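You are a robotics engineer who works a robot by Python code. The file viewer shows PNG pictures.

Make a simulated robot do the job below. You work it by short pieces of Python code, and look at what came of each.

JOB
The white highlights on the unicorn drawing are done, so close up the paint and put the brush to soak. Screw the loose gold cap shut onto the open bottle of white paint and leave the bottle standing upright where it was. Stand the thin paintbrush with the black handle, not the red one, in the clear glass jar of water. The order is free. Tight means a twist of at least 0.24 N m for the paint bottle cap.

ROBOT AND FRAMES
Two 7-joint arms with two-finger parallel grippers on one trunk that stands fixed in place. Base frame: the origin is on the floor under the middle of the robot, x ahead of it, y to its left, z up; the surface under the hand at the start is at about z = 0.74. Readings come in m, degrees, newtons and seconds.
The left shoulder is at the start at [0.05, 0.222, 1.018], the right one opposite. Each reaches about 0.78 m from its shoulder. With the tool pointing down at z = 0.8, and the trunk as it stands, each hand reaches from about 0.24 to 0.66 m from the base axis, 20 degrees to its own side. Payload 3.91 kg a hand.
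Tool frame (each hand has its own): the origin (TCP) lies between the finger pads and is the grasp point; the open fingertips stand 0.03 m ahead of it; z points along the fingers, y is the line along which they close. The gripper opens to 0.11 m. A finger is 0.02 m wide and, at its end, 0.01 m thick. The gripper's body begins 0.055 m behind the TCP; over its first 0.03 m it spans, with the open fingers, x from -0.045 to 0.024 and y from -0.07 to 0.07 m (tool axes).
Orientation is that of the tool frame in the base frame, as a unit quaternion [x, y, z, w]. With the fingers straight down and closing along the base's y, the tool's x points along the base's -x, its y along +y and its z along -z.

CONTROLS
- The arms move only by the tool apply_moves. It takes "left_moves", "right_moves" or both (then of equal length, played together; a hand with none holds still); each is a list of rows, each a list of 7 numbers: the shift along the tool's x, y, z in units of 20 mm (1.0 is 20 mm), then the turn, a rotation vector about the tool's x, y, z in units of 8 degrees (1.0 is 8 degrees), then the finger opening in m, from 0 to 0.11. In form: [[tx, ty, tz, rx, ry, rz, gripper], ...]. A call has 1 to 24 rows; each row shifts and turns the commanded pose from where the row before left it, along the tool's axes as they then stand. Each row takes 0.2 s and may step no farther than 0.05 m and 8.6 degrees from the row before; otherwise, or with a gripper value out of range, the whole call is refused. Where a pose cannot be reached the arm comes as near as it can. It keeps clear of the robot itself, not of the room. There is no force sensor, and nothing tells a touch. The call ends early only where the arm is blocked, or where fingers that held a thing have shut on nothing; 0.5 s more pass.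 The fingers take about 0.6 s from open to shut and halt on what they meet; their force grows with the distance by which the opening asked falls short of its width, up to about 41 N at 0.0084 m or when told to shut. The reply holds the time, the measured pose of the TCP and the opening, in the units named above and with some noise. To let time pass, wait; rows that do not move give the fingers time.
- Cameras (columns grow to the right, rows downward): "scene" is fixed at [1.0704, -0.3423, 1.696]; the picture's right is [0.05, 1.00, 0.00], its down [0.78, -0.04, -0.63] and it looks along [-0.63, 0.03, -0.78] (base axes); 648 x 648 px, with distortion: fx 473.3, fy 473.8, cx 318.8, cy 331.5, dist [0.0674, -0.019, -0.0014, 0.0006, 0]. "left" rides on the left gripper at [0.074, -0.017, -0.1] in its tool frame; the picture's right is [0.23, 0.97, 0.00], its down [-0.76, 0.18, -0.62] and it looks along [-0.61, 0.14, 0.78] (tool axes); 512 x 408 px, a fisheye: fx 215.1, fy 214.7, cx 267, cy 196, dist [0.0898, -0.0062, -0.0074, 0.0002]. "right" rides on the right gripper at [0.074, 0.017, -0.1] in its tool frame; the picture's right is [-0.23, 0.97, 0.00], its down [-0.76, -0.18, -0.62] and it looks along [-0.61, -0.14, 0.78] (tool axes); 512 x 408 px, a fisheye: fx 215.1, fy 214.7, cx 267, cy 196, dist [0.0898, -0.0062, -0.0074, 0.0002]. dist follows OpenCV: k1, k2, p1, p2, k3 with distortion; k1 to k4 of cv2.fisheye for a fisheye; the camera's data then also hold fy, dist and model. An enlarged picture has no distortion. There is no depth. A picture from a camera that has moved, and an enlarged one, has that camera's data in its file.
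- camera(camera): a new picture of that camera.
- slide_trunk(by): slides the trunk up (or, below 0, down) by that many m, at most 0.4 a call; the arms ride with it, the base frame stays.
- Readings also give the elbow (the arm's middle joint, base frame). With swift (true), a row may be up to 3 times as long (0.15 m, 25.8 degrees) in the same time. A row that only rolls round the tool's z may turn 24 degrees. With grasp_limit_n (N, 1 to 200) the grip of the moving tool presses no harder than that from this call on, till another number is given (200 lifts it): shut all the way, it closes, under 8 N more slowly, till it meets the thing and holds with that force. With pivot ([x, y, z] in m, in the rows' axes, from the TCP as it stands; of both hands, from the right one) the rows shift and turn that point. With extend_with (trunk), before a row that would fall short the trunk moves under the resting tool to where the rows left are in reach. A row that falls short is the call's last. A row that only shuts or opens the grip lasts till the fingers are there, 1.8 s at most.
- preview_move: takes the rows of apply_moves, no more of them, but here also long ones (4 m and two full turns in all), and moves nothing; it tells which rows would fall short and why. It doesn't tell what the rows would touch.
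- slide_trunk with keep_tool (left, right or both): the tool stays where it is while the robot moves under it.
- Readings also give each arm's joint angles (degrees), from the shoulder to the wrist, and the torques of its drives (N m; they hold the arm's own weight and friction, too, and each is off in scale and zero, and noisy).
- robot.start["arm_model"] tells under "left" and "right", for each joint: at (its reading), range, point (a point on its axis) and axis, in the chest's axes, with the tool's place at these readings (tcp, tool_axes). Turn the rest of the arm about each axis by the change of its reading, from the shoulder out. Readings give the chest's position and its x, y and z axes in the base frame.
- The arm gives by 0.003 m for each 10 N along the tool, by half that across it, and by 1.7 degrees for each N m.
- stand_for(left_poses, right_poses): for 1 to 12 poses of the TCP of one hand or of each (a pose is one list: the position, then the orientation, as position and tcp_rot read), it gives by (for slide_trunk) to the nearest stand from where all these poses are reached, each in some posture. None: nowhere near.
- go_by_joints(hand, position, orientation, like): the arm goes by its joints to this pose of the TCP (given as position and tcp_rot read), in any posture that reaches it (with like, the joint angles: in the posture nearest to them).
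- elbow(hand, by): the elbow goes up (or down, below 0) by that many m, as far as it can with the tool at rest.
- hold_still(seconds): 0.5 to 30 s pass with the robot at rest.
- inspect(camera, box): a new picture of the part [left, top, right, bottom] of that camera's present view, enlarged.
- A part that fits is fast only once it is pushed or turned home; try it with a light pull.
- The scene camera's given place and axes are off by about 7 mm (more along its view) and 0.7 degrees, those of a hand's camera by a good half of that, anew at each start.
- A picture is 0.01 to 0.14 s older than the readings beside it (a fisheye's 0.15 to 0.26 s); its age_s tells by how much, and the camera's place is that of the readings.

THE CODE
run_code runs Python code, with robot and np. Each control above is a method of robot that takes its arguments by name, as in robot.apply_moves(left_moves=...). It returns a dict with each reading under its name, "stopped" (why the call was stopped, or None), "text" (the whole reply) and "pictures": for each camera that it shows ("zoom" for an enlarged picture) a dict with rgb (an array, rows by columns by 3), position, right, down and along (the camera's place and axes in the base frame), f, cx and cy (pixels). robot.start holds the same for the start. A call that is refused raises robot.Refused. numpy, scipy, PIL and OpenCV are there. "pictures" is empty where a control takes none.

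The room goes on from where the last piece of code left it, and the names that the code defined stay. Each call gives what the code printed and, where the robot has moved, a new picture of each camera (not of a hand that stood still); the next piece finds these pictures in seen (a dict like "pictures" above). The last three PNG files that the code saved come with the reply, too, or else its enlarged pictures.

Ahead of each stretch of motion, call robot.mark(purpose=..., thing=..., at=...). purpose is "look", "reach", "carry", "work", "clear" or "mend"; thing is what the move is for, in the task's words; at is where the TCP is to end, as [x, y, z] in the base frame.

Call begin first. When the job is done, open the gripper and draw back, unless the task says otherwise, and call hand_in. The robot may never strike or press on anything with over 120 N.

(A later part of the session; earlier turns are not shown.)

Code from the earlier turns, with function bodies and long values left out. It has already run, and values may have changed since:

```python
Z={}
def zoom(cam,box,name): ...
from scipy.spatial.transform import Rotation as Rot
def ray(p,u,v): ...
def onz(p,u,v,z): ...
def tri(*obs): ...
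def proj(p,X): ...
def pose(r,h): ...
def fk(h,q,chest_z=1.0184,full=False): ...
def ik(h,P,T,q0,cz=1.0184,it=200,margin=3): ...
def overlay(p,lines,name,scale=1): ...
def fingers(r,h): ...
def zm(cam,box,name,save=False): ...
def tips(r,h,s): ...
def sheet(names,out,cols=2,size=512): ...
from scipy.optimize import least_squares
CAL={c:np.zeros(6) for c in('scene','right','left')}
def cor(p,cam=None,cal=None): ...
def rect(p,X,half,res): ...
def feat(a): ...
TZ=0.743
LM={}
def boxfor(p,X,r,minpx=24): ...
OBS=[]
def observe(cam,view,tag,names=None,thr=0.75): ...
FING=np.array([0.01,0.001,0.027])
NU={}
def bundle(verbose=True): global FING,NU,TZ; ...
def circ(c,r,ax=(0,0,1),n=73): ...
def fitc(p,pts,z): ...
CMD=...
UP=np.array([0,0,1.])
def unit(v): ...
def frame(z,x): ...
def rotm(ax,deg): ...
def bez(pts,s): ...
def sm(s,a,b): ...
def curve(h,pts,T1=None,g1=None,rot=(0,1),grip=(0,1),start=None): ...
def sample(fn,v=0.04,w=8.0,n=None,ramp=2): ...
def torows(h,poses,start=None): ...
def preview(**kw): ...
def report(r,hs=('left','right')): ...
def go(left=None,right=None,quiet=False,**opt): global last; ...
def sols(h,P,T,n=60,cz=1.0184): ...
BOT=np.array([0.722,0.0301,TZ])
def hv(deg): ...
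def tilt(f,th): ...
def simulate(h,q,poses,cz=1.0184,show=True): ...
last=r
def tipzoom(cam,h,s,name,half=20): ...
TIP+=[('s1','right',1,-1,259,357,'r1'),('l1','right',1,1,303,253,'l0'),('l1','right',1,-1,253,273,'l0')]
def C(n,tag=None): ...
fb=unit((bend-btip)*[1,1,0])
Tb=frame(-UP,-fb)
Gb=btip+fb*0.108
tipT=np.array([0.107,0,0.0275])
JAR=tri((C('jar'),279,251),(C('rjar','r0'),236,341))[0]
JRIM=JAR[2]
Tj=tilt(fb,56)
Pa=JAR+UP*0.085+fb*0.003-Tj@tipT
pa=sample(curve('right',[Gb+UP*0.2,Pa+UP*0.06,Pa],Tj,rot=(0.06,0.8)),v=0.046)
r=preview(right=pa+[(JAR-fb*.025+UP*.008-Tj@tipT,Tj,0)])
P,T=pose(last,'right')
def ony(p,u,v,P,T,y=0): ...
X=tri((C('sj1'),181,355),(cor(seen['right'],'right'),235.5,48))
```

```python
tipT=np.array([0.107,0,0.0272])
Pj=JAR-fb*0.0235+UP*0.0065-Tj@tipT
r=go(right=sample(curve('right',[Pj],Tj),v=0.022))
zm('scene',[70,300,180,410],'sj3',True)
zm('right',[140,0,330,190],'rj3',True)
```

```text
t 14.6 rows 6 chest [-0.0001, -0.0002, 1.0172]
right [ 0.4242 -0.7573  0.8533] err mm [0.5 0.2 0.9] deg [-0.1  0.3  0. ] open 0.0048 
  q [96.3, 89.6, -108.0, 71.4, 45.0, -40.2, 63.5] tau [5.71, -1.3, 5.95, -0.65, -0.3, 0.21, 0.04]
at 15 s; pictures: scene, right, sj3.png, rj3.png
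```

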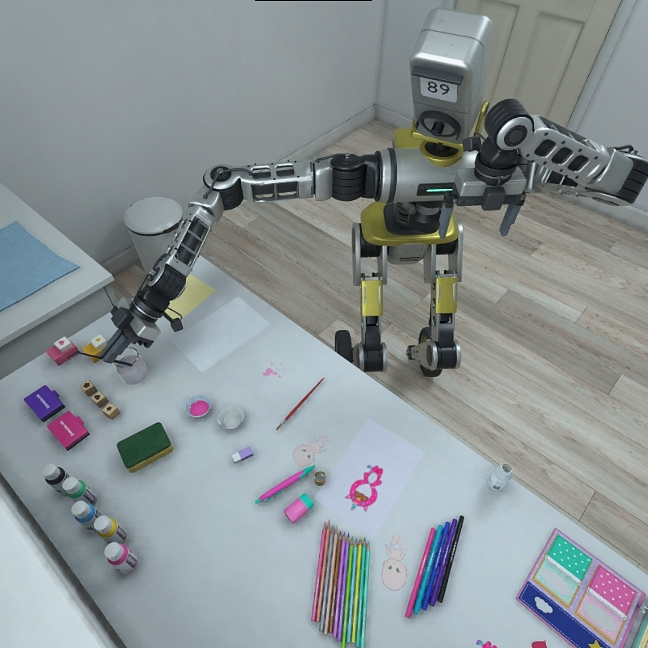

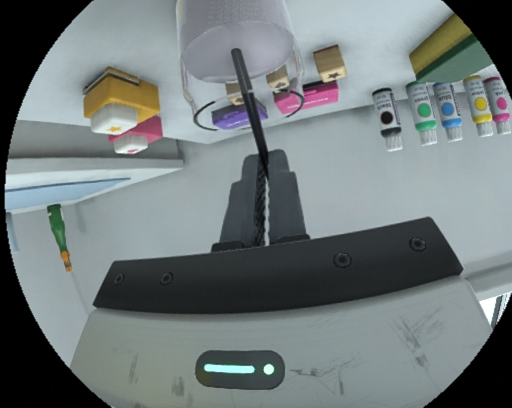

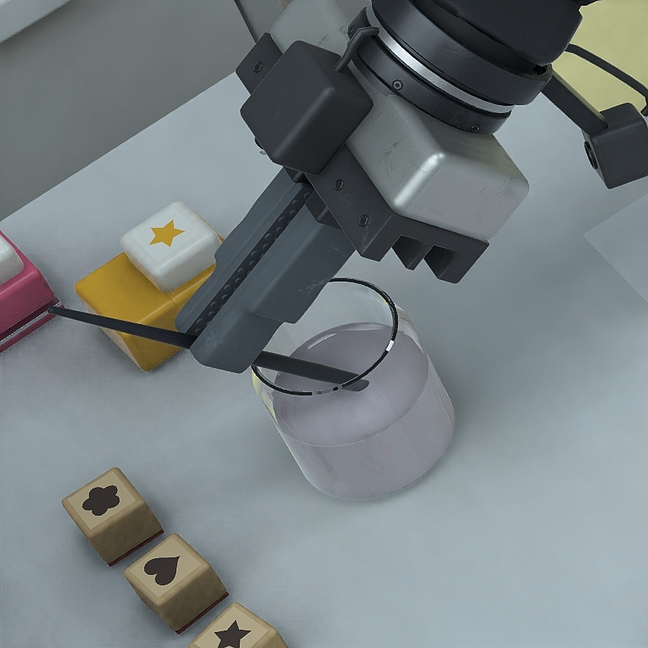

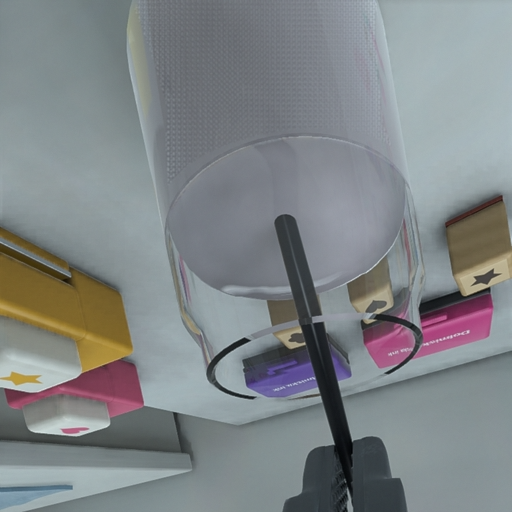

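```python
X=tri((C('cap'),403,296),(C('rcap','r0'),251,250))[0];print(X);CAP=np.array([X[0],X[1],TZ])
Tc=tilt(hv(15),31);capT=np.array([0,0,0.020]);Pc=CAP+UP*0.0158-Tc@capT
preC=Pc+UP*0.04-hv(15)*0.012
back=Pj-Tj[:,2]*0.08+UP*0.04
p_open=[(Pj,Tj,0.04)]
p_tocap=sample(curve('right',[back,back+[0.0,0.04,0.0],preC+UP*0.1-hv(15)*.04,preC],Tc,0.04,rot=(0.1,0.92),start=p_open[-1]),v=0.046)
for p,t,g in p_tocap: print((p+t[:,2]*.03).round(3),end=' ')
Th=rotm([1,0,0],90)@tilt(hv(0),31);H=np.array([0.53,-0.19,0.89]);Ph=H-Th@capT
Tg=frame(hv(25)*np.cos(.14)-UP*np.sin(.14),UP);botT=np.array([0,0,.016]);BOT[2]=TZ;Pg=BOT+UP*.048-Tg@botT
W=np.array([0.53,-0.01,TZ+.03]);Pw=W+UP*.048-Tg@botT
preview(right=p_tocap+[(Pc,Tc,.04),(Pc+UP*.05,Tc,.04),(Ph,Th,.04),(Pg-Tg[:,2]*.08+UP*.02,Tg,.06),(Pg,Tg,.06),(Pw,Tg,.06)])
TLh=frame([0,-1,0],UP);PLh=H+[0,0.027,0]
q=np.array(last['left_joint angles']);cur=CMD['left'];key=[]
for nme,pts,T in[('pre',[PLh+[0,.06,0]],TLh),('hand',[PLh],TLh),('mid',[W+[0,0.05,.2]],frame([0,-1,-1],[1,0,0])),('work',[W+UP*.13],frame(-UP,hv(80)))]:
    pa=sample(curve('left',pts,T,start=cur));cur=pa[-1];key.append(cur);print(nme,len(pa),end=' ');q=simulate('left',q,pa)
preview(left=key)
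```

```text
[ 0.6961 -0.3205  0.7621]
[ 0.433 -0.77   0.847] [ 0.425 -0.753  0.867] [ 0.424 -0.729  0.883] [ 0.43  -0.699  0.893] [ 0.445 -0.661  0.898] [ 0.466 -0.621  0.899] [ 0.49  -0.582  0.897] [ 0.514 -0.544  0.892] [ 0.539 -0.507  0.886] [ 0.564 -0.471  0.879] [ 0.59  -0.436  0.869] [ 0.616 -0.402  0.857] [ 0.642 -0.369  0.842] [ 0.667 -0.34   0.821] [ 0.683 -0.326  0.802] [ 0.69  -0.322  0.789] every row is in reach
pre 17 [ 59.  13. -60.  65. -41.  47. -83.] maxerr 0.0 elbow [0.31 0.27 0.88]
hand 4 [ 61.   3. -62.  57. -42.  45. -85.] maxerr 0.0 elbow [0.32 0.22 0.88]
mid 15 [ 112.   29. -109.   75.  -32.   60.   30.] maxerr 0.0001 elbow [0.3  0.35 1.11]
work 14 [ 122.  -10. -142.   55.  -28.   73.  119.] maxerr 0.0 elbow [0.3  0.16 1.16]
every row is in reach
at 15 s; pictures: scene
```

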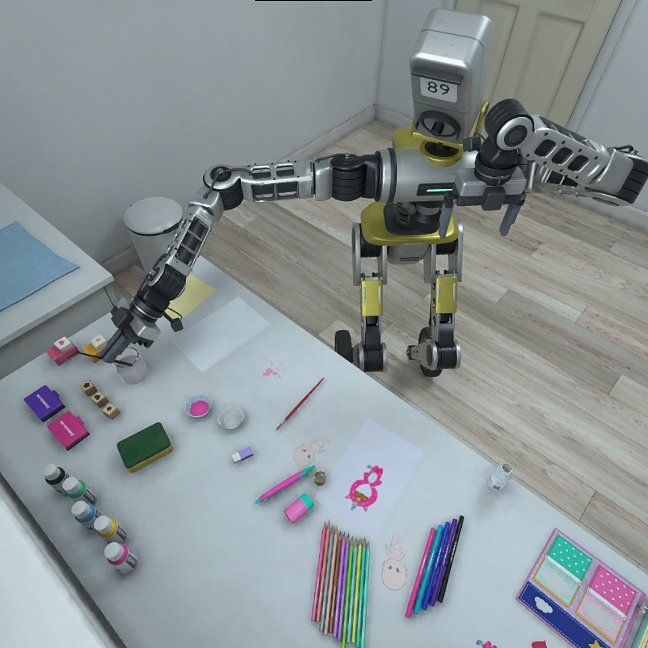

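```python
L3=lambda v:[float(a) for a in v]
robot.mark(purpose='clear',thing='thin paintbrush with the black handle',at=L3(p_tocap[2][0]))
go(right=p_open)
robot.mark(purpose='reach',thing='gold cap',at=L3(Pc))
go(right=p_tocap,grasp_limit_n=200)
zm('scene',[65,310,165,410],'sj4',True)
```

```text
t 15.1 rows 1 chest [-0.0001, -0.0002, 1.0172]
right [ 0.4242 -0.7573  0.8532] err mm [0.5 0.2 0.8] deg [-0.1  0.3  0. ] open 0.0402 
  q [96.3, 89.6, -108.0, 71.4, 45.0, -40.2, 63.5] tau [5.67, -1.01, 5.93, -0.4, -0.38, 0.28, 0.06]
t 18.9 rows 16 chest [-0.0, -0.0003, 1.0158]
right [ 0.6747 -0.3267  0.8145] err mm [ 0.1 -0.4 -0.4] deg [ 0.21 -0.1  -0.09] open 0.0402 
  q [88.2, 38.4, -95.4, 50.6, 94.7, -53.0, -3.6] tau [14.46, 1.24, 5.16, 0.01, 0.02, 0.51, 0.1]
at 19 s; pictures: scene, right, sj4.png
```

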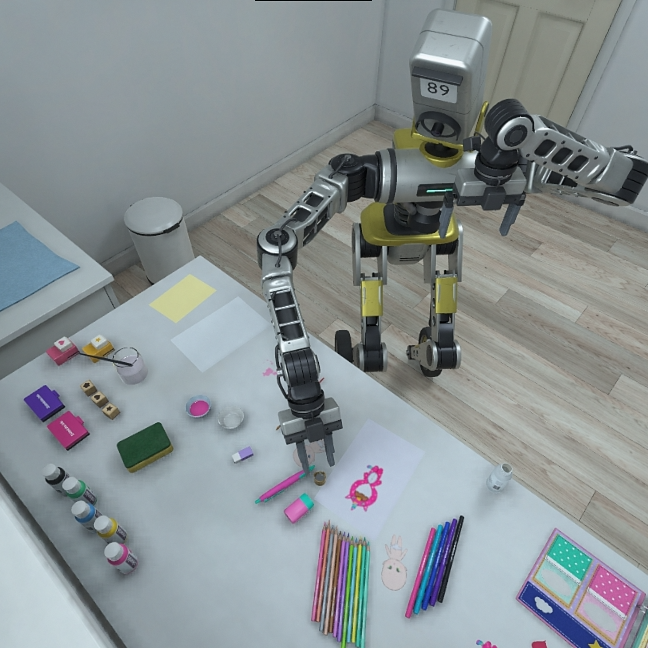

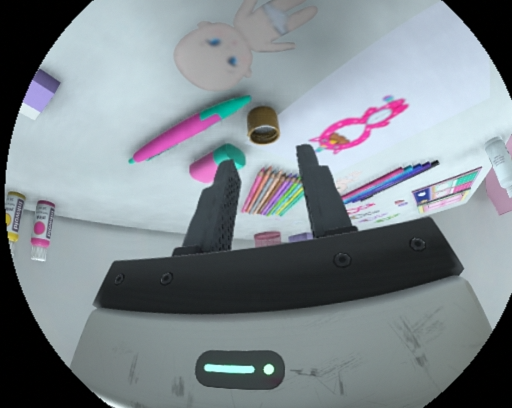

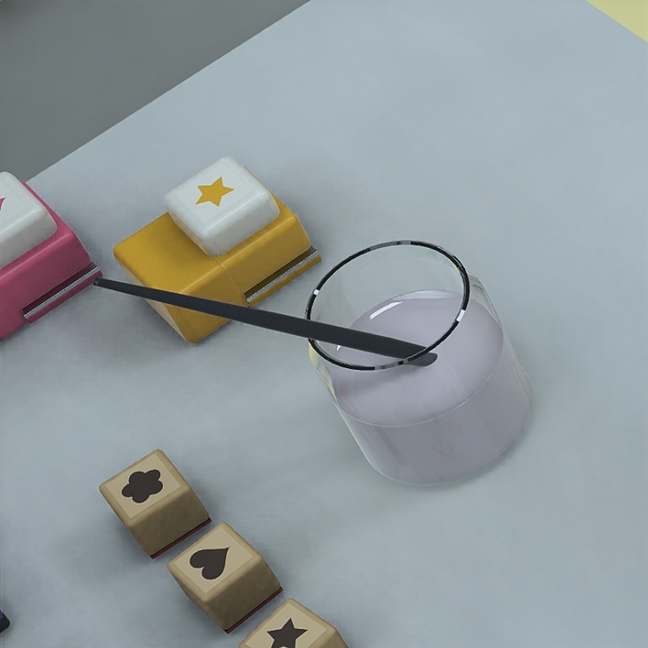

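```python
observe('right',seen['right'],'r2',names=['doll','uni1','uni2'],thr=0.7)
tipzoom('scene','right',1,'s2',25);tipzoom('right','right',-1,'r2a',25)
zm('right',[200,75,310,185],'rc2')
P,T=pose(last,'right')
foot=[[Pc+Tc@np.array([x,s*y,.03]) for x,y in[(-.01,.02),(.01,.02),(.01,.031),(-.01,.031),(-.01,.02)]] for s in(-1,1)]
overlay(C('rc2'),[circ(CAP,.0125),circ(CAP+UP*.0203,.0125)]+foot,'o1',2)
print(proj(C('s2'),np.array([P+T@np.array([xs*FING[0],-(last['right_opening']/2+FING[1]),FING[2]]) for xs in(1,-1)])))
```

```text
r2 uni1 0.96 [-1.1 -1.1]
r2 uni2 0.92 [-1.3 -1.1]
s2 [311.2217 291.0381 347.0533 362.2937]
r2a [221.496  152.4497 300.0423 362.855 ]
[[ 53.3314 369.7715]
 [ 84.5831 443.1544]]
at 19 s; pictures: s2.png, r2a.png, o1.png
```

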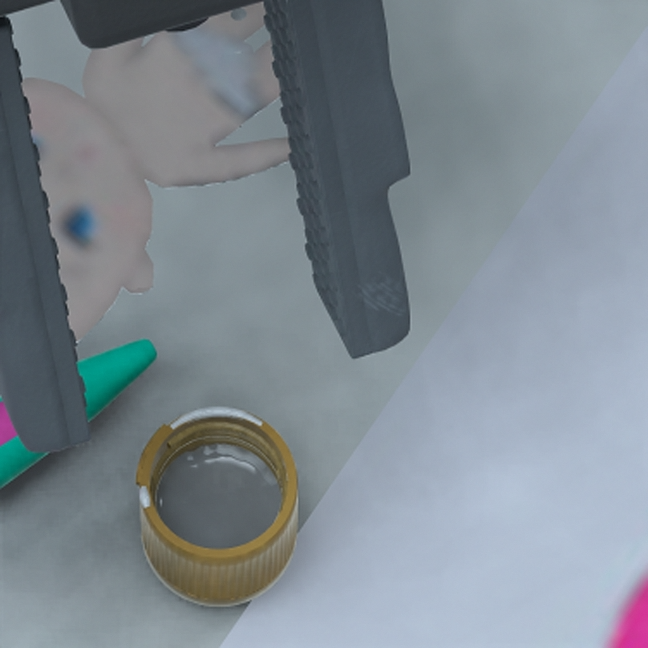

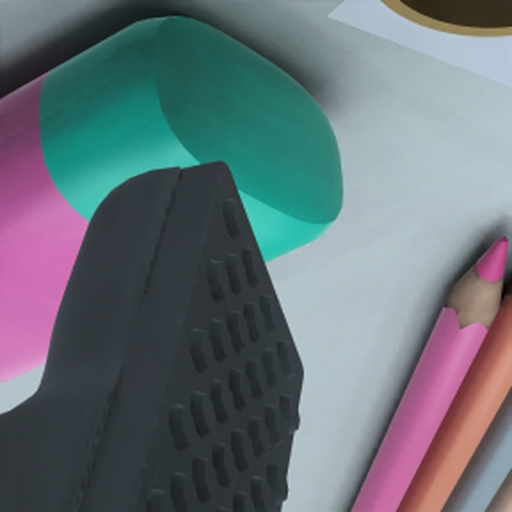

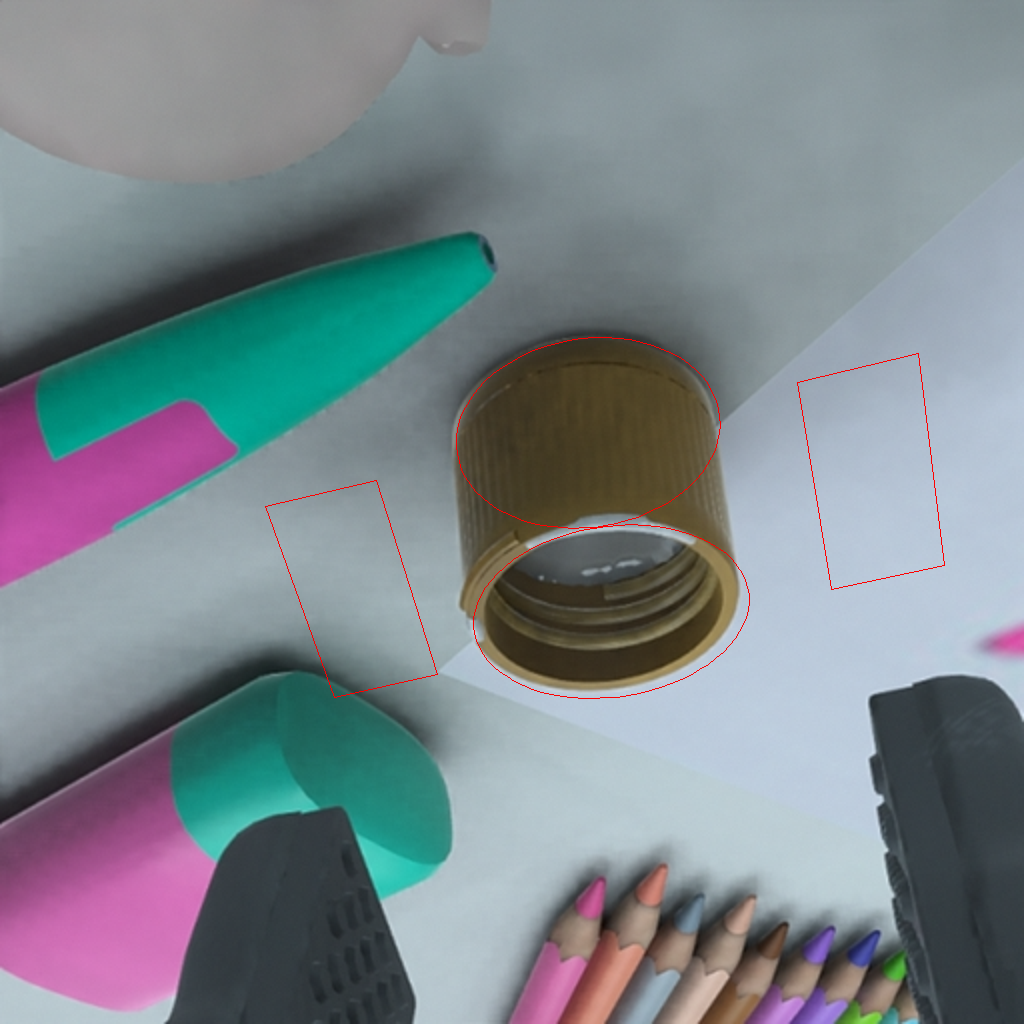

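```python
MNT={}
for h,names in(('right',['t_right1','rb1','rb3','rj3','rc2']),):
    Rs=[];ts=[]
    for n in names:
        p=Z[n];P,T=pose(p['read'],h);Rs.append(T.T@np.array([p['right'],p['down'],p['along']]).T);ts.append(T.T@(p['position']-P))
    print(np.array(ts));MNT[h]=(np.mean(ts,0),Rot.from_matrix(Rs).mean().as_matrix())
My=np.diag([1,-1,1]);MNT['left']=(My@MNT['right'][0],My@MNT['right'][1]@np.diag([-1,1,1]));print(MNT)
def toolpose(p,h):
    T=Rot.from_matrix(np.array([p['right'],p['down'],p['along']]).T@MNT[h][1].T).as_matrix()
    return np.array(p['position'])-T@MNT[h][0],T
def fixread(p):
    h=p['cam']
    if h in('left','right') and 'read' in p:
        P,T=toolpose(p,h);p['read']=dict(p['read']);p['read'][h+'_position']=P;p['read'][h+'_tcp_rot']=Rot.from_matrix(T).as_quat()
for p in Z.values():
    if 'cam' in p: fixread(p)
TIP+=[('s2','right',1,1,314,284,'r2'),('s2','right',1,-1,352,359,'r2'),('s2','right',-1,-1,89,442,'r2'),('r2a','right',-1,1,226,160,'r2'),('r2a','right',-1,-1,304,370,'r2')]
s=bundle()
print(s.fun[2*len(OBS):2*len(OBS)+2*len(TIP)].round(1))
X=tri((C('cap'),403,296),(C('rcap','r0'),251,250),(C('rc2','r2'),301,301));print(X)
print(fitc(C('rc2','r2'),np.array([(463,606),(500,548),(610,513),(700,538),(738,590),(700,655),(600,690),(500,662)])/2,X[0][2]))
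print(fitc(C('rc2','r2'),np.array([(453,435),(480,380),(580,336),(680,360),(718,410)])/2,TZ+.001))
```

```text
[[ 0.0732  0.0175 -0.0994]
 [ 0.0736  0.0164 -0.1015]
 [ 0.0737  0.0169 -0.0997]
 [ 0.0742  0.0173 -0.0997]
 [ 0.0734  0.0173 -0.1011]]
{'right': (array([ 0.0736,  0.0171, -0.1003]), array([[-0.2286, -0.7614, -0.6066],
       [ 0.9735, -0.179 , -0.1422],
       [-0.0003, -0.623 ,  0.7822]])), 'left': (array([ 0.0736, -0.0171, -0.1003]), array([[ 0.2286, -0.7614, -0.6066],
       [ 0.9735,  0.179 ,  0.1422],
       [ 0.0003, -0.623 ,  0.7822]]))}
scene [-2.4  1.6  4.2] [-0.14  0.2   0.01] sd [0.9 1.1 0.6] [0.04 0.05 0.03]
right [ 0.3 -0.8  5. ] [-0.22 -0.12 -0.21] sd [0.2 0.5 0.5] [0.08 0.06 0.06]
left [-3.3 -1.1 -3.4] [ 0.03  0.09 -0.49] sd [0.2 0.5 0.6] [0.07 0.05 0.06]
TZ 0.7415567994382433 0.0007434321525609183 finger [0.0097 0.0009 0.0282] [0.0001 0.0001 0.0007] rms 0.5354707350606531 max 1.579923619273649
[ 0.3  0.3  1.4 -0.2 -0.3 -0.7 -0.  -0.2  0.1 -0.2 -0.3  0.1 -0.   0.3 -0.2 -0.4  0.6  0.1  0.5 -0.1 -0.1 -0.6 -0.1 -1.2  0.2 -0.8  0.4  0.6  0.  -0.   0.5
  0.3 -0.2  1.4 -0.8  0.2 -0.9 -0.3 -0.6  0.  -0.2  0.6]
(array([ 0.6961, -0.3209,  0.7613]), [0.0001, 0.0004, 0.0003])
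[ 0.6964 -0.3211  0.0125]
[ 0.6959 -0.3206  0.0125]
at 19 s; pictures: none, as the robot has not moved
```

```python
MNT['right']=(np.array([.0735,.0172,-.0997]),MNT['right'][1]);MNT['left']=(np.array([.0735,-.0172,-.0997]),MNT['left'][1])
for p in Z.values():
    if 'cam' in p: fixread(p)
CAP=np.array([0.6962,-0.3209,TZ]);Pc=CAP+UP*0.0155-Tc@capT
r=go(right=sample(curve('right',[Pc+UP*0.015,Pc],Tc),v=0.022))
if not r['stopped'] and np.linalg.norm(pose(r,'right')[0]-Pc)<0.0025:
    r=go(right=[(Pc,Tc,0.0)],grasp_limit_n=16)
zm('right',[210,100,320,210],'rc3',True)
```

```text
t 20.2 rows 4 chest [-0.0, -0.0003, 1.0159]
right [ 0.6864 -0.3237  0.7733] err mm [ 0.1 -0.1 -0.9] deg [ 0.21 -0.1  -0.09] open 0.0402 
  q [82.9, 33.6, -93.3, 42.0, 95.7, -49.8, -8.4] tau [14.78, 0.71, 4.32, -0.21, 0.13, 0.49, 0.03]
t 21.4 rows 1 chest [-0.0, -0.0003, 1.0158]
right [ 0.6866 -0.3236  0.7731] err mm [ 0.3 -0.  -1.1] deg [ 0.21 -0.1  -0.09] open 0.0241 
  q [82.8, 33.6, -93.3, 41.9, 95.6, -49.8, -8.4] tau [15.3, 1.17, 4.19, 0.01, 0.15, 0.42, 0.07]
at 21 s; pictures: scene, right, rc3.png
```

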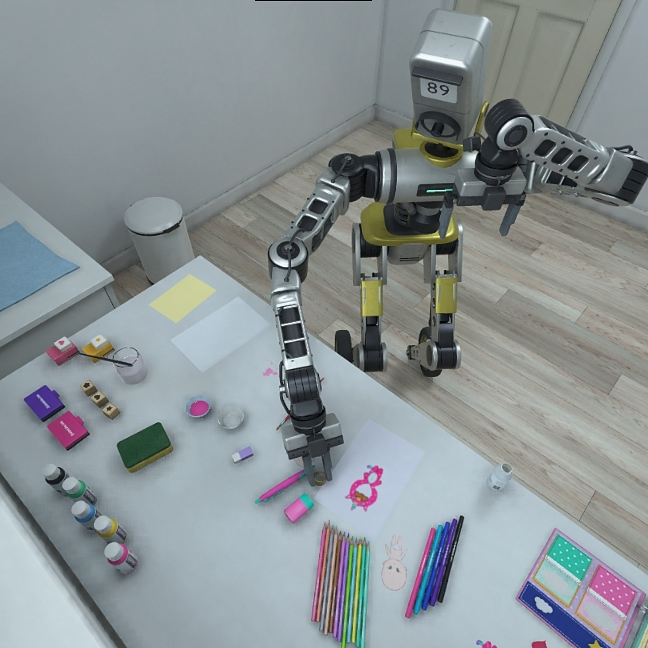

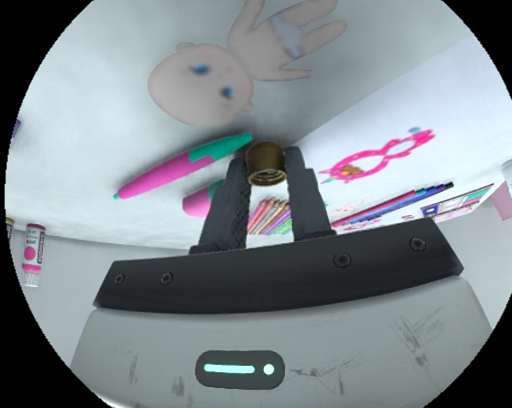

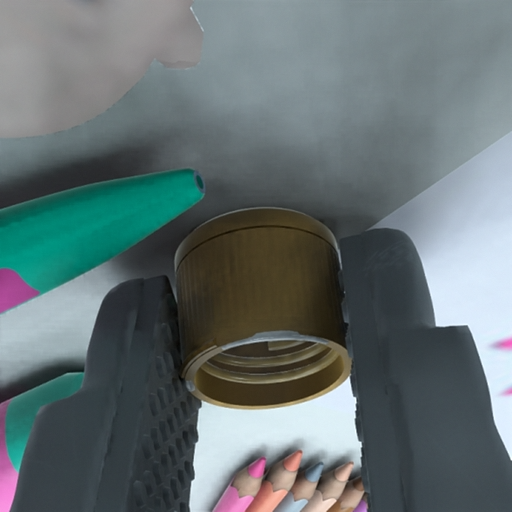

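```python
P,T=toolpose(Z['rc3'],'right')
capTop=T.T@(CAP-P);capTop[1]=0;capA=T.T@(-UP);capA[1]=0;capA=unit(capA);print(capTop,capA)
H=np.array([0.54,-0.19,0.88]);Ph=H-Th@capTop
PLpre=H+[0,0.029+0.022,0]
fR=curve('right',[Pc+UP*0.10-hv(15)*.02,Ph+[0.02,-0.04,0],Ph],Th,rot=(0.08,0.95))
fL=curve('left',[PLpre+[-0.03,0.13,0.03],PLpre],TLh,0.044,rot=(0,0.9),grip=(0.1,.7))
n=max(len(sample(fR,w=8.4)),len(sample(fL,w=8.4)));pR_=sample(fR,n=n);pL_=sample(fL,n=n)
print(n,[round(float(np.linalg.norm(a[0]+a[1][:,2]*.03-b[0]-b[1][:,2]*.03)),3) for a,b in zip(pR_,pL_)])
r=preview(right=pR_+[pR_[-1]],left=pL_+[(H+[0,.012,0],TLh,.044)])
if 'fall short' not in r['text']:
    robot.mark(purpose='carry',thing='gold cap, to the left hand to turn it over',at=L3(Ph))
    go(right=pR_,left=pL_)
```

```text
[0.0077 0.     0.034 ] [0.5183 0.     0.8552]
17 [0.564, 0.533, 0.494, 0.454, 0.415, 0.377, 0.339, 0.302, 0.266, 0.231, 0.197, 0.164, 0.133, 0.103, 0.075, 0.05, 0.029]
every row is in reach
t 25.2 rows 17 chest [-0.0009, 0.0015, 1.0164]
left [ 0.5399 -0.1392  0.8804] err mm [-0.1 -0.2  0.4] deg [ 0.   -0.11 -0.11] open 0.0447 
  q [63.2, 6.3, -66.1, 55.5, -33.9, 46.6, -89.1] tau [17.72, -1.32, 5.38, 2.82, 0.47, -0.04, 0.04]
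right [ 0.5299 -0.2228  0.8806] err mm [0.8 0.3 0.6] deg [ 0.13 -0.1  -0.12] open 0.0239 
  q [34.9, 59.3, -40.4, 91.7, 155.8, -38.0, -0.9] tau [9.77, 6.16, 5.99, 2.44, 0.74, -0.15, 0.07]
at 25 s; pictures: scene, right, left
```

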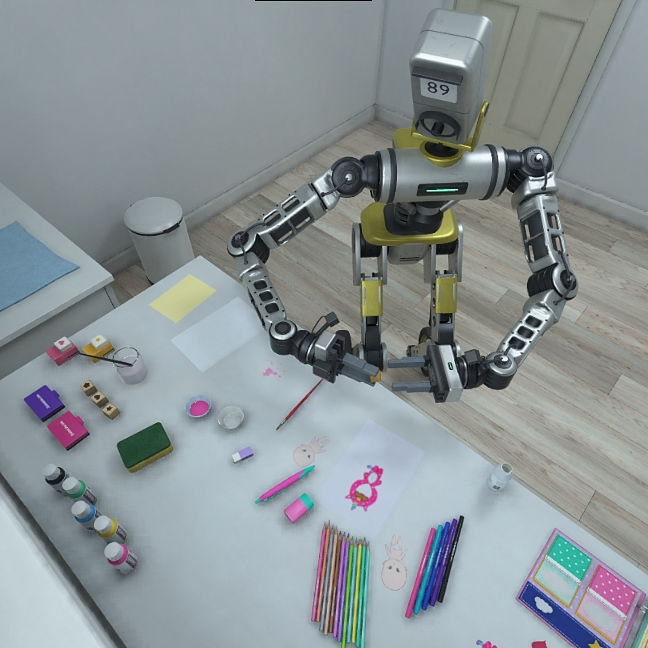

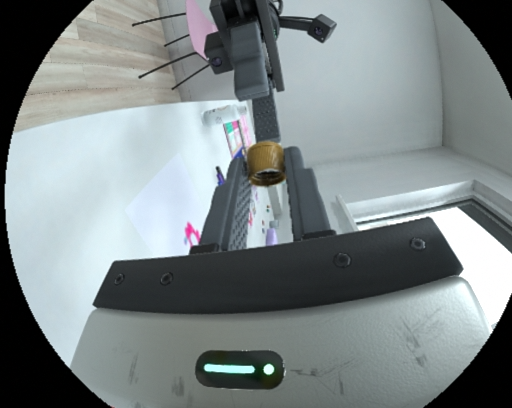

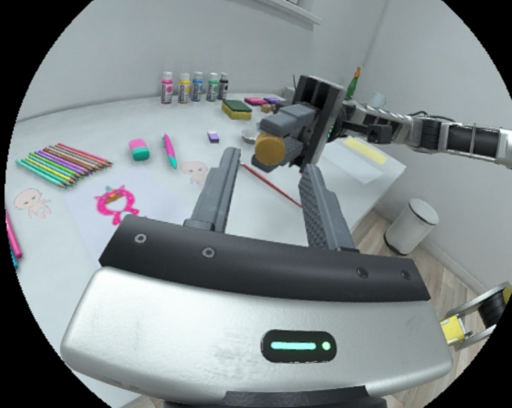

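```python
observe('left',seen['left'],'l3',names=['doll','uni1','uni2','doll2'],thr=0.75)
fixread(zm('right',[210,70,330,190],'rh1'));fixread(zm('left',[215,95,325,205],'lh1'));zm('scene',[355,348,411,404],'sh1')
PR,TR=toolpose(Z['rh1'],'right');PL,TL=toolpose(Z['lh1'],'left')
def capmodel(c,a): return [circ(c,.0125,a),circ(c-a*.02,.0125,a)]
def pads(P,T,w):
    return [[P+T@np.array(v) for v in [(-FING[0],s*(w/2+FING[1]),0),(-FING[0],s*(w/2+FING[1]),FING[2]),(FING[0],s*(w/2+FING[1]),FING[2]),(FING[0],s*(w/2+FING[1]),0)]] for s in(-1,1)]
Ls=capmodel(PR+TR@capTop,TR@capA)+pads(PL,TL,last['left_opening'])+pads(PR,TR,last['right_opening'])
print('cap top in left',TL.T@(PR+TR@capTop-PL),TL.T@TR@capA)
overlay(C('rh1'),Ls,'o1',2);overlay(C('lh1'),Ls,'o2',2);overlay(C('sh1'),Ls,'o3',1)
```

```text
l3 uni2 0.96 [-0.3 -1.4]
l3 doll2 0.84 [ 0.9 -2.7]
cap top in left [-0.0003  0.0003  0.0504] [-0.0063  0.0036 -1.    ]
at 25 s; pictures: o1.png, o2.png, o3.png
```

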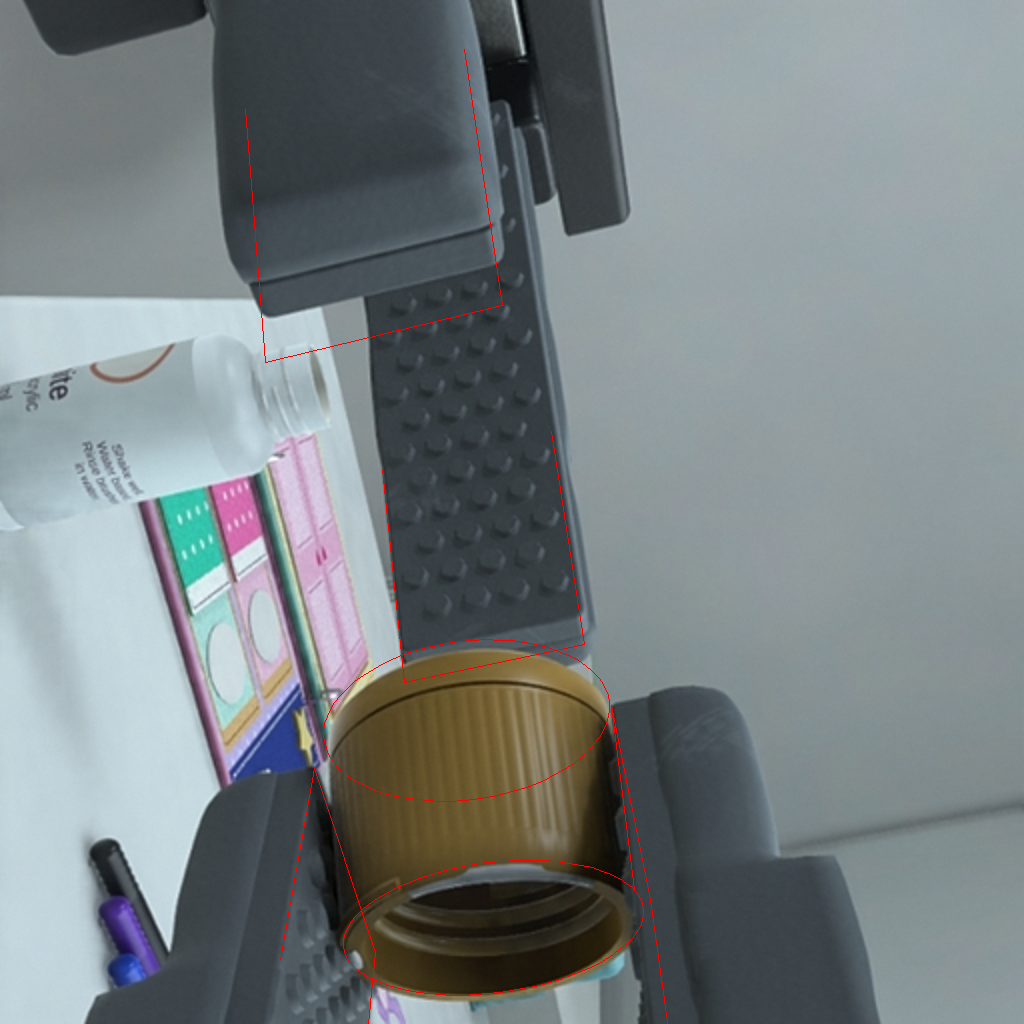

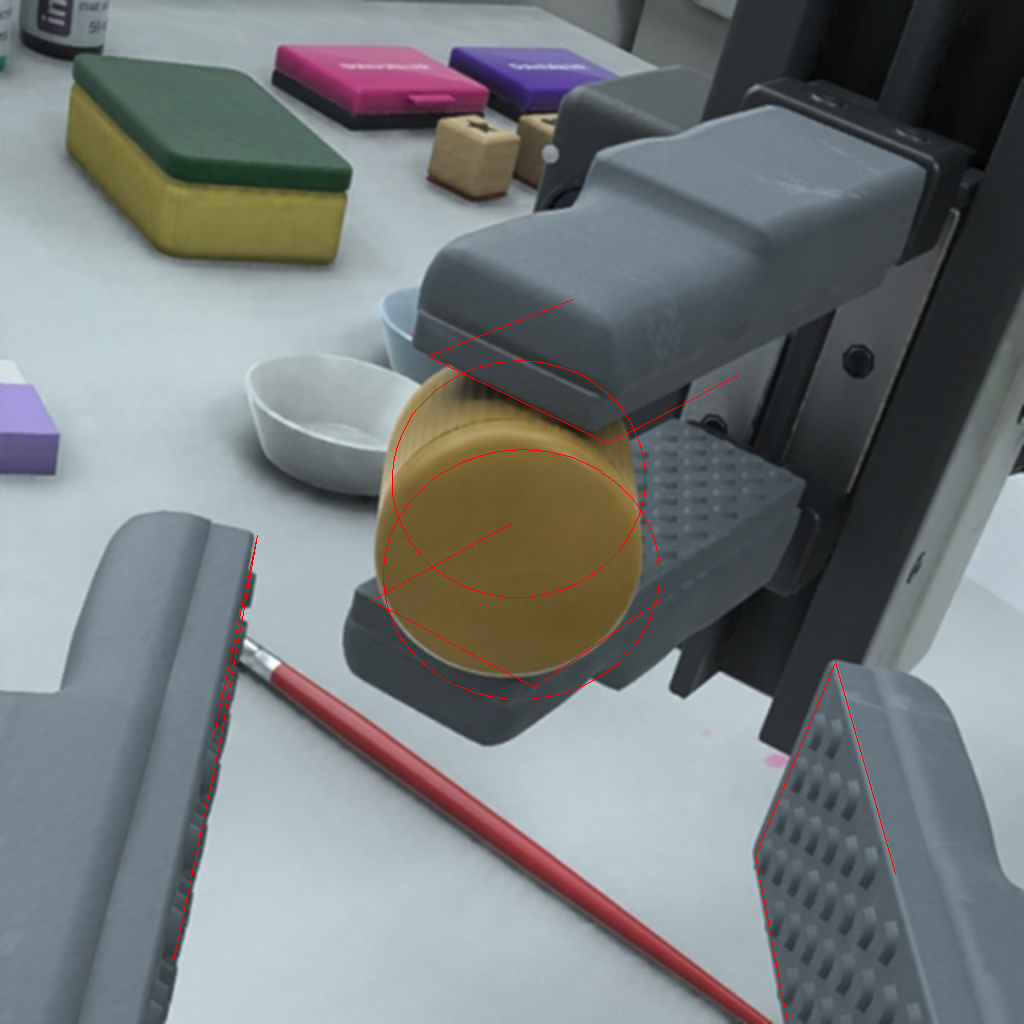

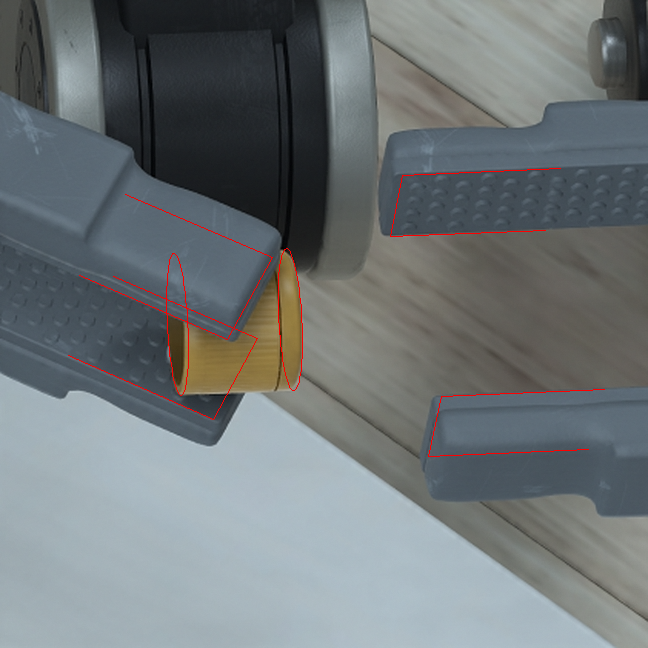

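```python
for n in('rh1','lh1','sh1'):
    rd=dict(Z[n]['read']);rd['right_position']=PR;rd['right_tcp_rot']=Rot.from_matrix(TR).as_quat();rd['left_position']=PL;rd['left_tcp_rot']=Rot.from_matrix(TL).as_quat();Z[n]['read']=rd
h2=lambda u,v:((u+.5)/2-.5,(v+.5)/2-.5)
TIP+=[('rh1','left',1,1,*h2(503,262),'r3'),('rh1','left',1,-1,*h2(266,318),'r3'),('rh1','left',-1,1,*h2(583,621),'r3'),('rh1','left',-1,-1,*h2(403,659),'r3'),('rh1','right',1,1,*h2(612,705),'r3'),('rh1','right',-1,1,*h2(315,768),'r3'),
('lh1','right',1,-1,*h2(416,346),'l3'),('lh1','right',1,1,*h2(598,430),'l3'),('lh1','right',-1,-1,*h2(357,588),'l3'),('lh1','left',-1,1,*h2(256,534),'l3'),('lh1','left',1,1,*h2(835,661),'l3'),('lh1','left',1,-1,*h2(755,853),'l3'),
('sh1','left',1,1,401,175,'l3'),('sh1','left',1,-1,390,236,'l3'),('sh1','left',-1,1,436,396,'l3'),('sh1','left',-1,-1,423,456,'l3'),('sh1','right',-1,-1,217,421,'r3')]
def handtag(n,h,tag):
    if n=='l1':return 'r1'
    return h[0]+tag[1:]
def nucam(q,P,nu):
    R=Rot.from_rotvec(nu[3:]).as_matrix();o=dict(q)
    o['position']=P+nu[:3]+R@(q['position']-P)
    for k in('right','down','along'):o[k]=R@q[k]
    return o
def bundle():
    global TZ,FING,NU
    tags=sorted({o[1] for o in OBS}|{t[6] for t in TIP}|{handtag(t[0],t[1],t[6]) for t in TIP})
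    PO=[toolpose(o[2],o[2]['cam'])[0] for o in OBS]
    def f(x):
        cal=dict(scene=x[0:6],right=x[6:12],left=x[12:18]);tz=x[18];fg=x[19:22]
        nu={t:x[22+6*i:28+6*i] for i,t in enumerate(tags)}
        r=[]
        for (n,tag,p,uv),P in zip(OBS,PO):
            L=LM[n];X=onz(cor(L['p'],cal=cal),*L['uv'],0 if n[0]=='f' else tz)
            q=nucam(cor(p,cal=cal),P,nu[tag])
            dist=np.linalg.norm(X-q['position'])
            r+=list((proj(q,X)[0]-uv)/p['f']*((X-q['position'])@q['along'])**1.5/dist**.5/(0.001 if n[0]=='f' else 0.0003))
        for n,h,s,xs,u,v,tag in TIP:
            p=Z[n];P,T=pose(p['read'],h);k=nu[handtag(n,h,tag)]
            X=P+k[:3]+Rot.from_rotvec(k[3:]).apply(T@np.array([xs*fg[0],s*(p['read'][h+'_opening']/2+fg[1]),fg[2]]))
            q=cor(p,cal=cal)
            if p['cam']!='scene': q=nucam(q,pose(p['read'],p['cam'])[0],nu[tag])
            dist=np.linalg.norm(X-q['position'])
            r+=list((proj(q,X)[0]-[u,v])/p['f']*dist/(0.00025 if dist<.25 else 0.0004))
        nd=len(r)
        r+=list(x[0:3]/[.004,.004,.007])+list(x[3:6]/np.radians(.45))
        for k in(6,12): r+=list(x[k:k+3]/[.0025,.0025,.004])+list(x[k+3:k+6]/np.radians(.3))
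        r+=[(tz-.74)/.004,(fg[0]-.01)/.002,(fg[1])/.001,(fg[2]-.03)/.003]
        for t in tags: r+=list(nu[t][:3]/.0003)+list(nu[t][3:]/np.radians(.08))
        f.nd=nd
        return np.array(r)
    x0=np.r_[CAL['scene'],CAL['right'],CAL['left'],TZ,FING,np.zeros(6*len(tags))]
    s=least_squares(f,x0,x_scale=1e-3,loss='soft_l1',f_scale=2,max_nfev=12)
    x=s.x;sd=np.sqrt(np.diag(np.linalg.inv(s.jac.T@s.jac)))
    for i,c in enumerate(('scene','right','left')):
        CAL[c]=x[6*i:6*i+6].copy();print(c,(x[6*i:6*i+3]*1e3).round(1),np.degrees(x[6*i+3:6*i+6]).round(2),'sd',(sd[6*i:6*i+3]*1e3).round(1),np.degrees(sd[6*i+3:6*i+6]).round(2))
    TZ=x[18];FING=x[19:22];NU={t:x[22+6*i:28+6*i] for i,t in enumerate(tags)}
    print('TZ',TZ,sd[18],'finger',FING,sd[19:22],'rms',np.sqrt(np.mean(s.fun[:f.nd]**2)),'max',abs(s.fun[:f.nd]).max())
    return s
def C(n,tag=None):
    q=cor(Z[n])
    return nucam(q,toolpose(Z[n],q['cam'])[0],NU[tag]) if tag else q
s=bundle();print({t:(v[:3]*1e3).round(1) for t,v in NU.items()})
def circdist(p,c,a,r,pts):
    uv=proj(p,circ(c,r,a,361));out=[];cen=uv.mean(0);sc=((c-p['position'])@p['along'])/p['f']
    for q in np.array(pts,float):
        i=np.argmin(((uv[:-1]-q)**2).sum(1));t=uv[i+1]-uv[i];nrm=np.array([-t[1],t[0]])/np.linalg.norm(t)
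        if nrm@(uv[i]-cen)<0:nrm=-nrm
        out.append(nrm@(q-uv[i])*sc)
    return out
rimR=[h2(*x) for x in[(338,940),(360,905),(420,878),(500,864),(580,869),(625,895),(632,918),(600,962),(530,991),(460,1001),(390,991),(350,968)]]
topL=[h2(*x) for x in[(376,560),(392,615),(440,660),(510,677),(575,662),(625,618),(642,560)]]
rimS=[(183,395),(175,385),(170,360),(167,330)]
def fitcap(x):
    a=unit([np.sin(x[3]),0,np.cos(x[3])]);c=PR+NU['r3'][:3]+TR@x[:3];a=TR@a
    return np.r_[circdist(C('rh1','r3'),c-a*x[5],a,x[4],rimR),circdist(C('lh1','l3'),c-a*.001,a,x[4],topL),circdist(C('sh1'),c-a*x[5],a,x[4],rimS),(x[3]-np.radians(31.2))*.01,(x[5]-.0202)*.5]*1e3
s=least_squares(fitcap,np.r_[capTop,np.radians(31),.0125,.02],x_scale=1e-3,diff_step=None);print(s.x,np.degrees(s.x[3]),s.fun.round(2))
capTop2=s.x[:3];print('cap top in left',TL.T@(PR+NU['r3'][:3]+TR@capTop2-PL-NU['l3'][:3]))
```

```text
scene [-2.6  1.2  3.6] [-0.14  0.22  0.01] sd [1.1 0.9 0.8] [0.05 0.06 0.04]
right [ 0.1 -0.   4.5] [-0.15 -0.11 -0.23] sd [0.2 0.3 0.3] [0.09 0.07 0.06]
left [-2.7 -0.4 -4.3] [ 0.08 -0.06 -0.52] sd [0.2 0.3 0.4] [0.09 0.08 0.07]
TZ 0.7420578325387714 0.0003477828098554967 finger [0.0097 0.0009 0.0277] [0.0001 0.0001 0.0003] rms 1.0349436296058887 max 5.375558670498664
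{'l0': array([ 0. ,  0.3, -0.3]), 'l3': array([-0.5,  0. ,  0.1]), 'r0': array([-0.1, -0.1,  0.2]), 'r1': array([-0.3,  0.1, -0.1]), 'r2': array([0.2, 0.3, 0.2]), 'r3': array([ 1. , -0.9, -0.1])}
[ 0.0073 -0.0007  0.0328  0.5456  0.0123  0.0192] 31.263312434969592 [ 0.19  0.12 -0.19 -0.3  -0.23 -0.33 -0.11  0.47  0.65  0.76  0.54  0.29 -0.36 -0.4  -0.37 -0.24  0.06  0.35  0.39  1.01 -0.65 -1.46 -1.35  0.01 -0.52]
cap top in left [-0.0012 -0.001   0.0526]
at 25 s; pictures: none, as the robot has not moved
```

```python
import inspect as _i
def bundle(sp=.0009,sr=.15):
    global TZ,FING,NU
    tags=sorted({o[1] for o in OBS}|{t[6] for t in TIP}|{handtag(t[0],t[1],t[6]) for t in TIP})
    PO=[toolpose(o[2],o[2]['cam'])[0] for o in OBS]
    def f(x):
        cal=dict(scene=x[0:6],right=x[6:12],left=x[12:18]);tz=x[18];fg=x[19:22]
        nu={t:x[22+6*i:28+6*i] for i,t in enumerate(tags)}
        r=[]
        for (n,tag,p,uv),P in zip(OBS,PO):
            L=LM[n];X=onz(cor(L['p'],cal=cal),*L['uv'],0 if n[0]=='f' else tz)
            q=nucam(cor(p,cal=cal),P,nu[tag])
            dist=np.linalg.norm(X-q['position'])
            r+=list((proj(q,X)[0]-uv)/p['f']*((X-q['position'])@q['along'])**1.5/dist**.5/(0.001 if n[0]=='f' else 0.0003))
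        for n,h,s,xs,u,v,tag in TIP:
            p=Z[n];P,T=pose(p['read'],h);k=nu[handtag(n,h,tag)]
            X=P+k[:3]+Rot.from_rotvec(k[3:]).apply(T@np.array([xs*fg[0],s*(p['read'][h+'_opening']/2+fg[1]),fg[2]]))
            q=cor(p,cal=cal)
            if p['cam']!='scene': q=nucam(q,pose(p['read'],p['cam'])[0],nu[tag])
            dist=np.linalg.norm(X-q['position'])
            r+=list((proj(q,X)[0]-[u,v])/p['f']*dist/(0.00025 if dist<.25 else 0.0004))
        nd=len(r)
        r+=list(x[0:3]/[.004,.004,.007])+list(x[3:6]/np.radians(.45))
        for k in(6,12): r+=list(x[k:k+3]/[.0025,.0025,.004])+list(x[k+3:k+6]/np.radians(.3))
        r+=[(tz-.74)/.004,(fg[0]-.01)/.002,(fg[1])/.001,(fg[2]-.03)/.003]
        for t in tags: r+=list(nu[t][:3]/sp)+list(nu[t][3:]/np.radians(sr))
        f.nd=nd
        return np.array(r)
    x0=np.r_[CAL['scene'],CAL['right'],CAL['left'],TZ,FING,np.concatenate([NU.get(t,np.zeros(6)) for t in tags])]
    s=least_squares(f,x0,x_scale=1e-3,loss='soft_l1',f_scale=2,max_nfev=12)
    x=s.x;sd=np.sqrt(np.diag(np.linalg.inv(s.jac.T@s.jac)))
    for i,c in enumerate(('scene','right','left')):
        CAL[c]=x[6*i:6*i+6].copy();print(c,(x[6*i:6*i+3]*1e3).round(1),np.degrees(x[6*i+3:6*i+6]).round(2),'sd',(sd[6*i:6*i+3]*1e3).round(1),np.degrees(sd[6*i+3:6*i+6]).round(2))
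    TZ=x[18];FING=x[19:22];NU={t:x[22+6*i:28+6*i] for i,t in enumerate(tags)}
    print('TZ',TZ,sd[18],'finger',FING,sd[19:22],'rms',np.sqrt(np.mean(s.fun[:f.nd]**2)),'max',abs(s.fun[:f.nd]).max())
    return s
s=bundle();print({t:np.r_[(v[:3]*1e3).round(1),np.degrees(v[3:]).round(2)] for t,v in NU.items()})
for o,rr in zip([o[:2] for o in OBS]+[t[:4] for t in TIP],s.fun[:2*len(OBS)+2*len(TIP)].reshape(-1,2)):
    if abs(rr).max()>1.2: print(o,rr.round(1))
def truepose(P,T,tag): return P+NU[tag][:3],Rot.from_rotvec(NU[tag][3:]).as_matrix()@T
s=least_squares(fitcap,np.r_[capTop,np.radians(31),.0125,.02],x_scale=1e-3);print(s.x,np.degrees(s.x[3]),s.fun.round(2))
capTop2=s.x[:3];PLt,TLt=truepose(PL,TL,'l3');PRt,TRt=truepose(PR,TR,'r3');cw=PRt+TR@capTop2
print('cap top in left',TLt.T@(cw-PLt),TLt.T@TRt@capA)
Ls=capmodel(cw,TRt@capA)+pads(PLt,TLt,last['left_opening'])+pads(PRt,TRt,last['right_opening'])
overlay(C('rh1','r3'),Ls,'o1',2);overlay(C('lh1','l3'),Ls,'o2',2);overlay(C('sh1'),Ls,'o3',2)
```

```text
scene [-2.   1.5  3.5] [-0.13  0.2   0.  ] sd [1.4 1.2 1.5] [0.06 0.08 0.07]
right [ 0.2 -0.1  4.6] [-0.11 -0.12 -0.3 ] sd [0.3 0.5 0.6] [0.12 0.1  0.08]
left [-2.6 -0.5 -4.3] [ 0.07 -0.1  -0.55] sd [0.3 0.5 0.6] [0.13 0.11 0.09]
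TZ 0.7418429559250257 0.0006388396261256881 finger [0.0097 0.0009 0.0279] [0.0001 0.0001 0.0006] rms 0.9808530412627411 max 6.633462616676236
{'l0': array([-0.3 ,  0.6 , -0.6 ,  0.11,  0.04,  0.06]), 'l3': array([-0.4 , -0.1 ,  0.2 ,  0.06,  0.07,  0.08]), 'r0': array([-0.3 ,  0.  ,  0.3 ,  0.08, -0.11, -0.09]), 'r1': array([-0.3 ,  0.2 , -0.2 ,  0.07,  0.05, -0.06]), 'r2': array([ 0.3 ,  0.5 ,  0.5 , -0.02, -0.02, -0.03]), 'r3': array([ 1.2 , -1.5 , -0.  , -0.02, -0.12,  0.06])}
('splat', 'r1') [ 2.2 -0.9]
('doll', 'r1') [ 0.5 -1.3]
('l1', 'right', 1, -1) [1.4 0.1]
('s2', 'right', 1, 1) [0.3 1.5]
('rh1', 'left', 1, 1) [-0.3  2.7]
('rh1', 'left', 1, -1) [-0.4  3. ]
('lh1', 'right', 1, 1) [-2.2  0.6]
('sh1', 'left', -1, 1) [ 2.3 -0.3]
('sh1', 'left', -1, -1) [ 2.1 -0.4]
('sh1', 'right', -1, -1) [-6.6  2.4]
[ 0.0074 -0.0007  0.0323  0.556   0.0124  0.0192] 31.854962164787082 [-0.04  0.31  0.19  0.14  0.18 -0.13 -0.26  0.15  0.33  0.4   0.12 -0.2  -0.15 -0.2  -0.23 -0.2  -0.03  0.09 -0.01  1.93  0.29 -0.78 -1.12  0.11 -0.5 ]
cap top in left [-0.0012 -0.0007  0.0534] [-0.0078  0.0033 -1.    ]
at 25 s; pictures: o1.png, o2.png, o3.png
```

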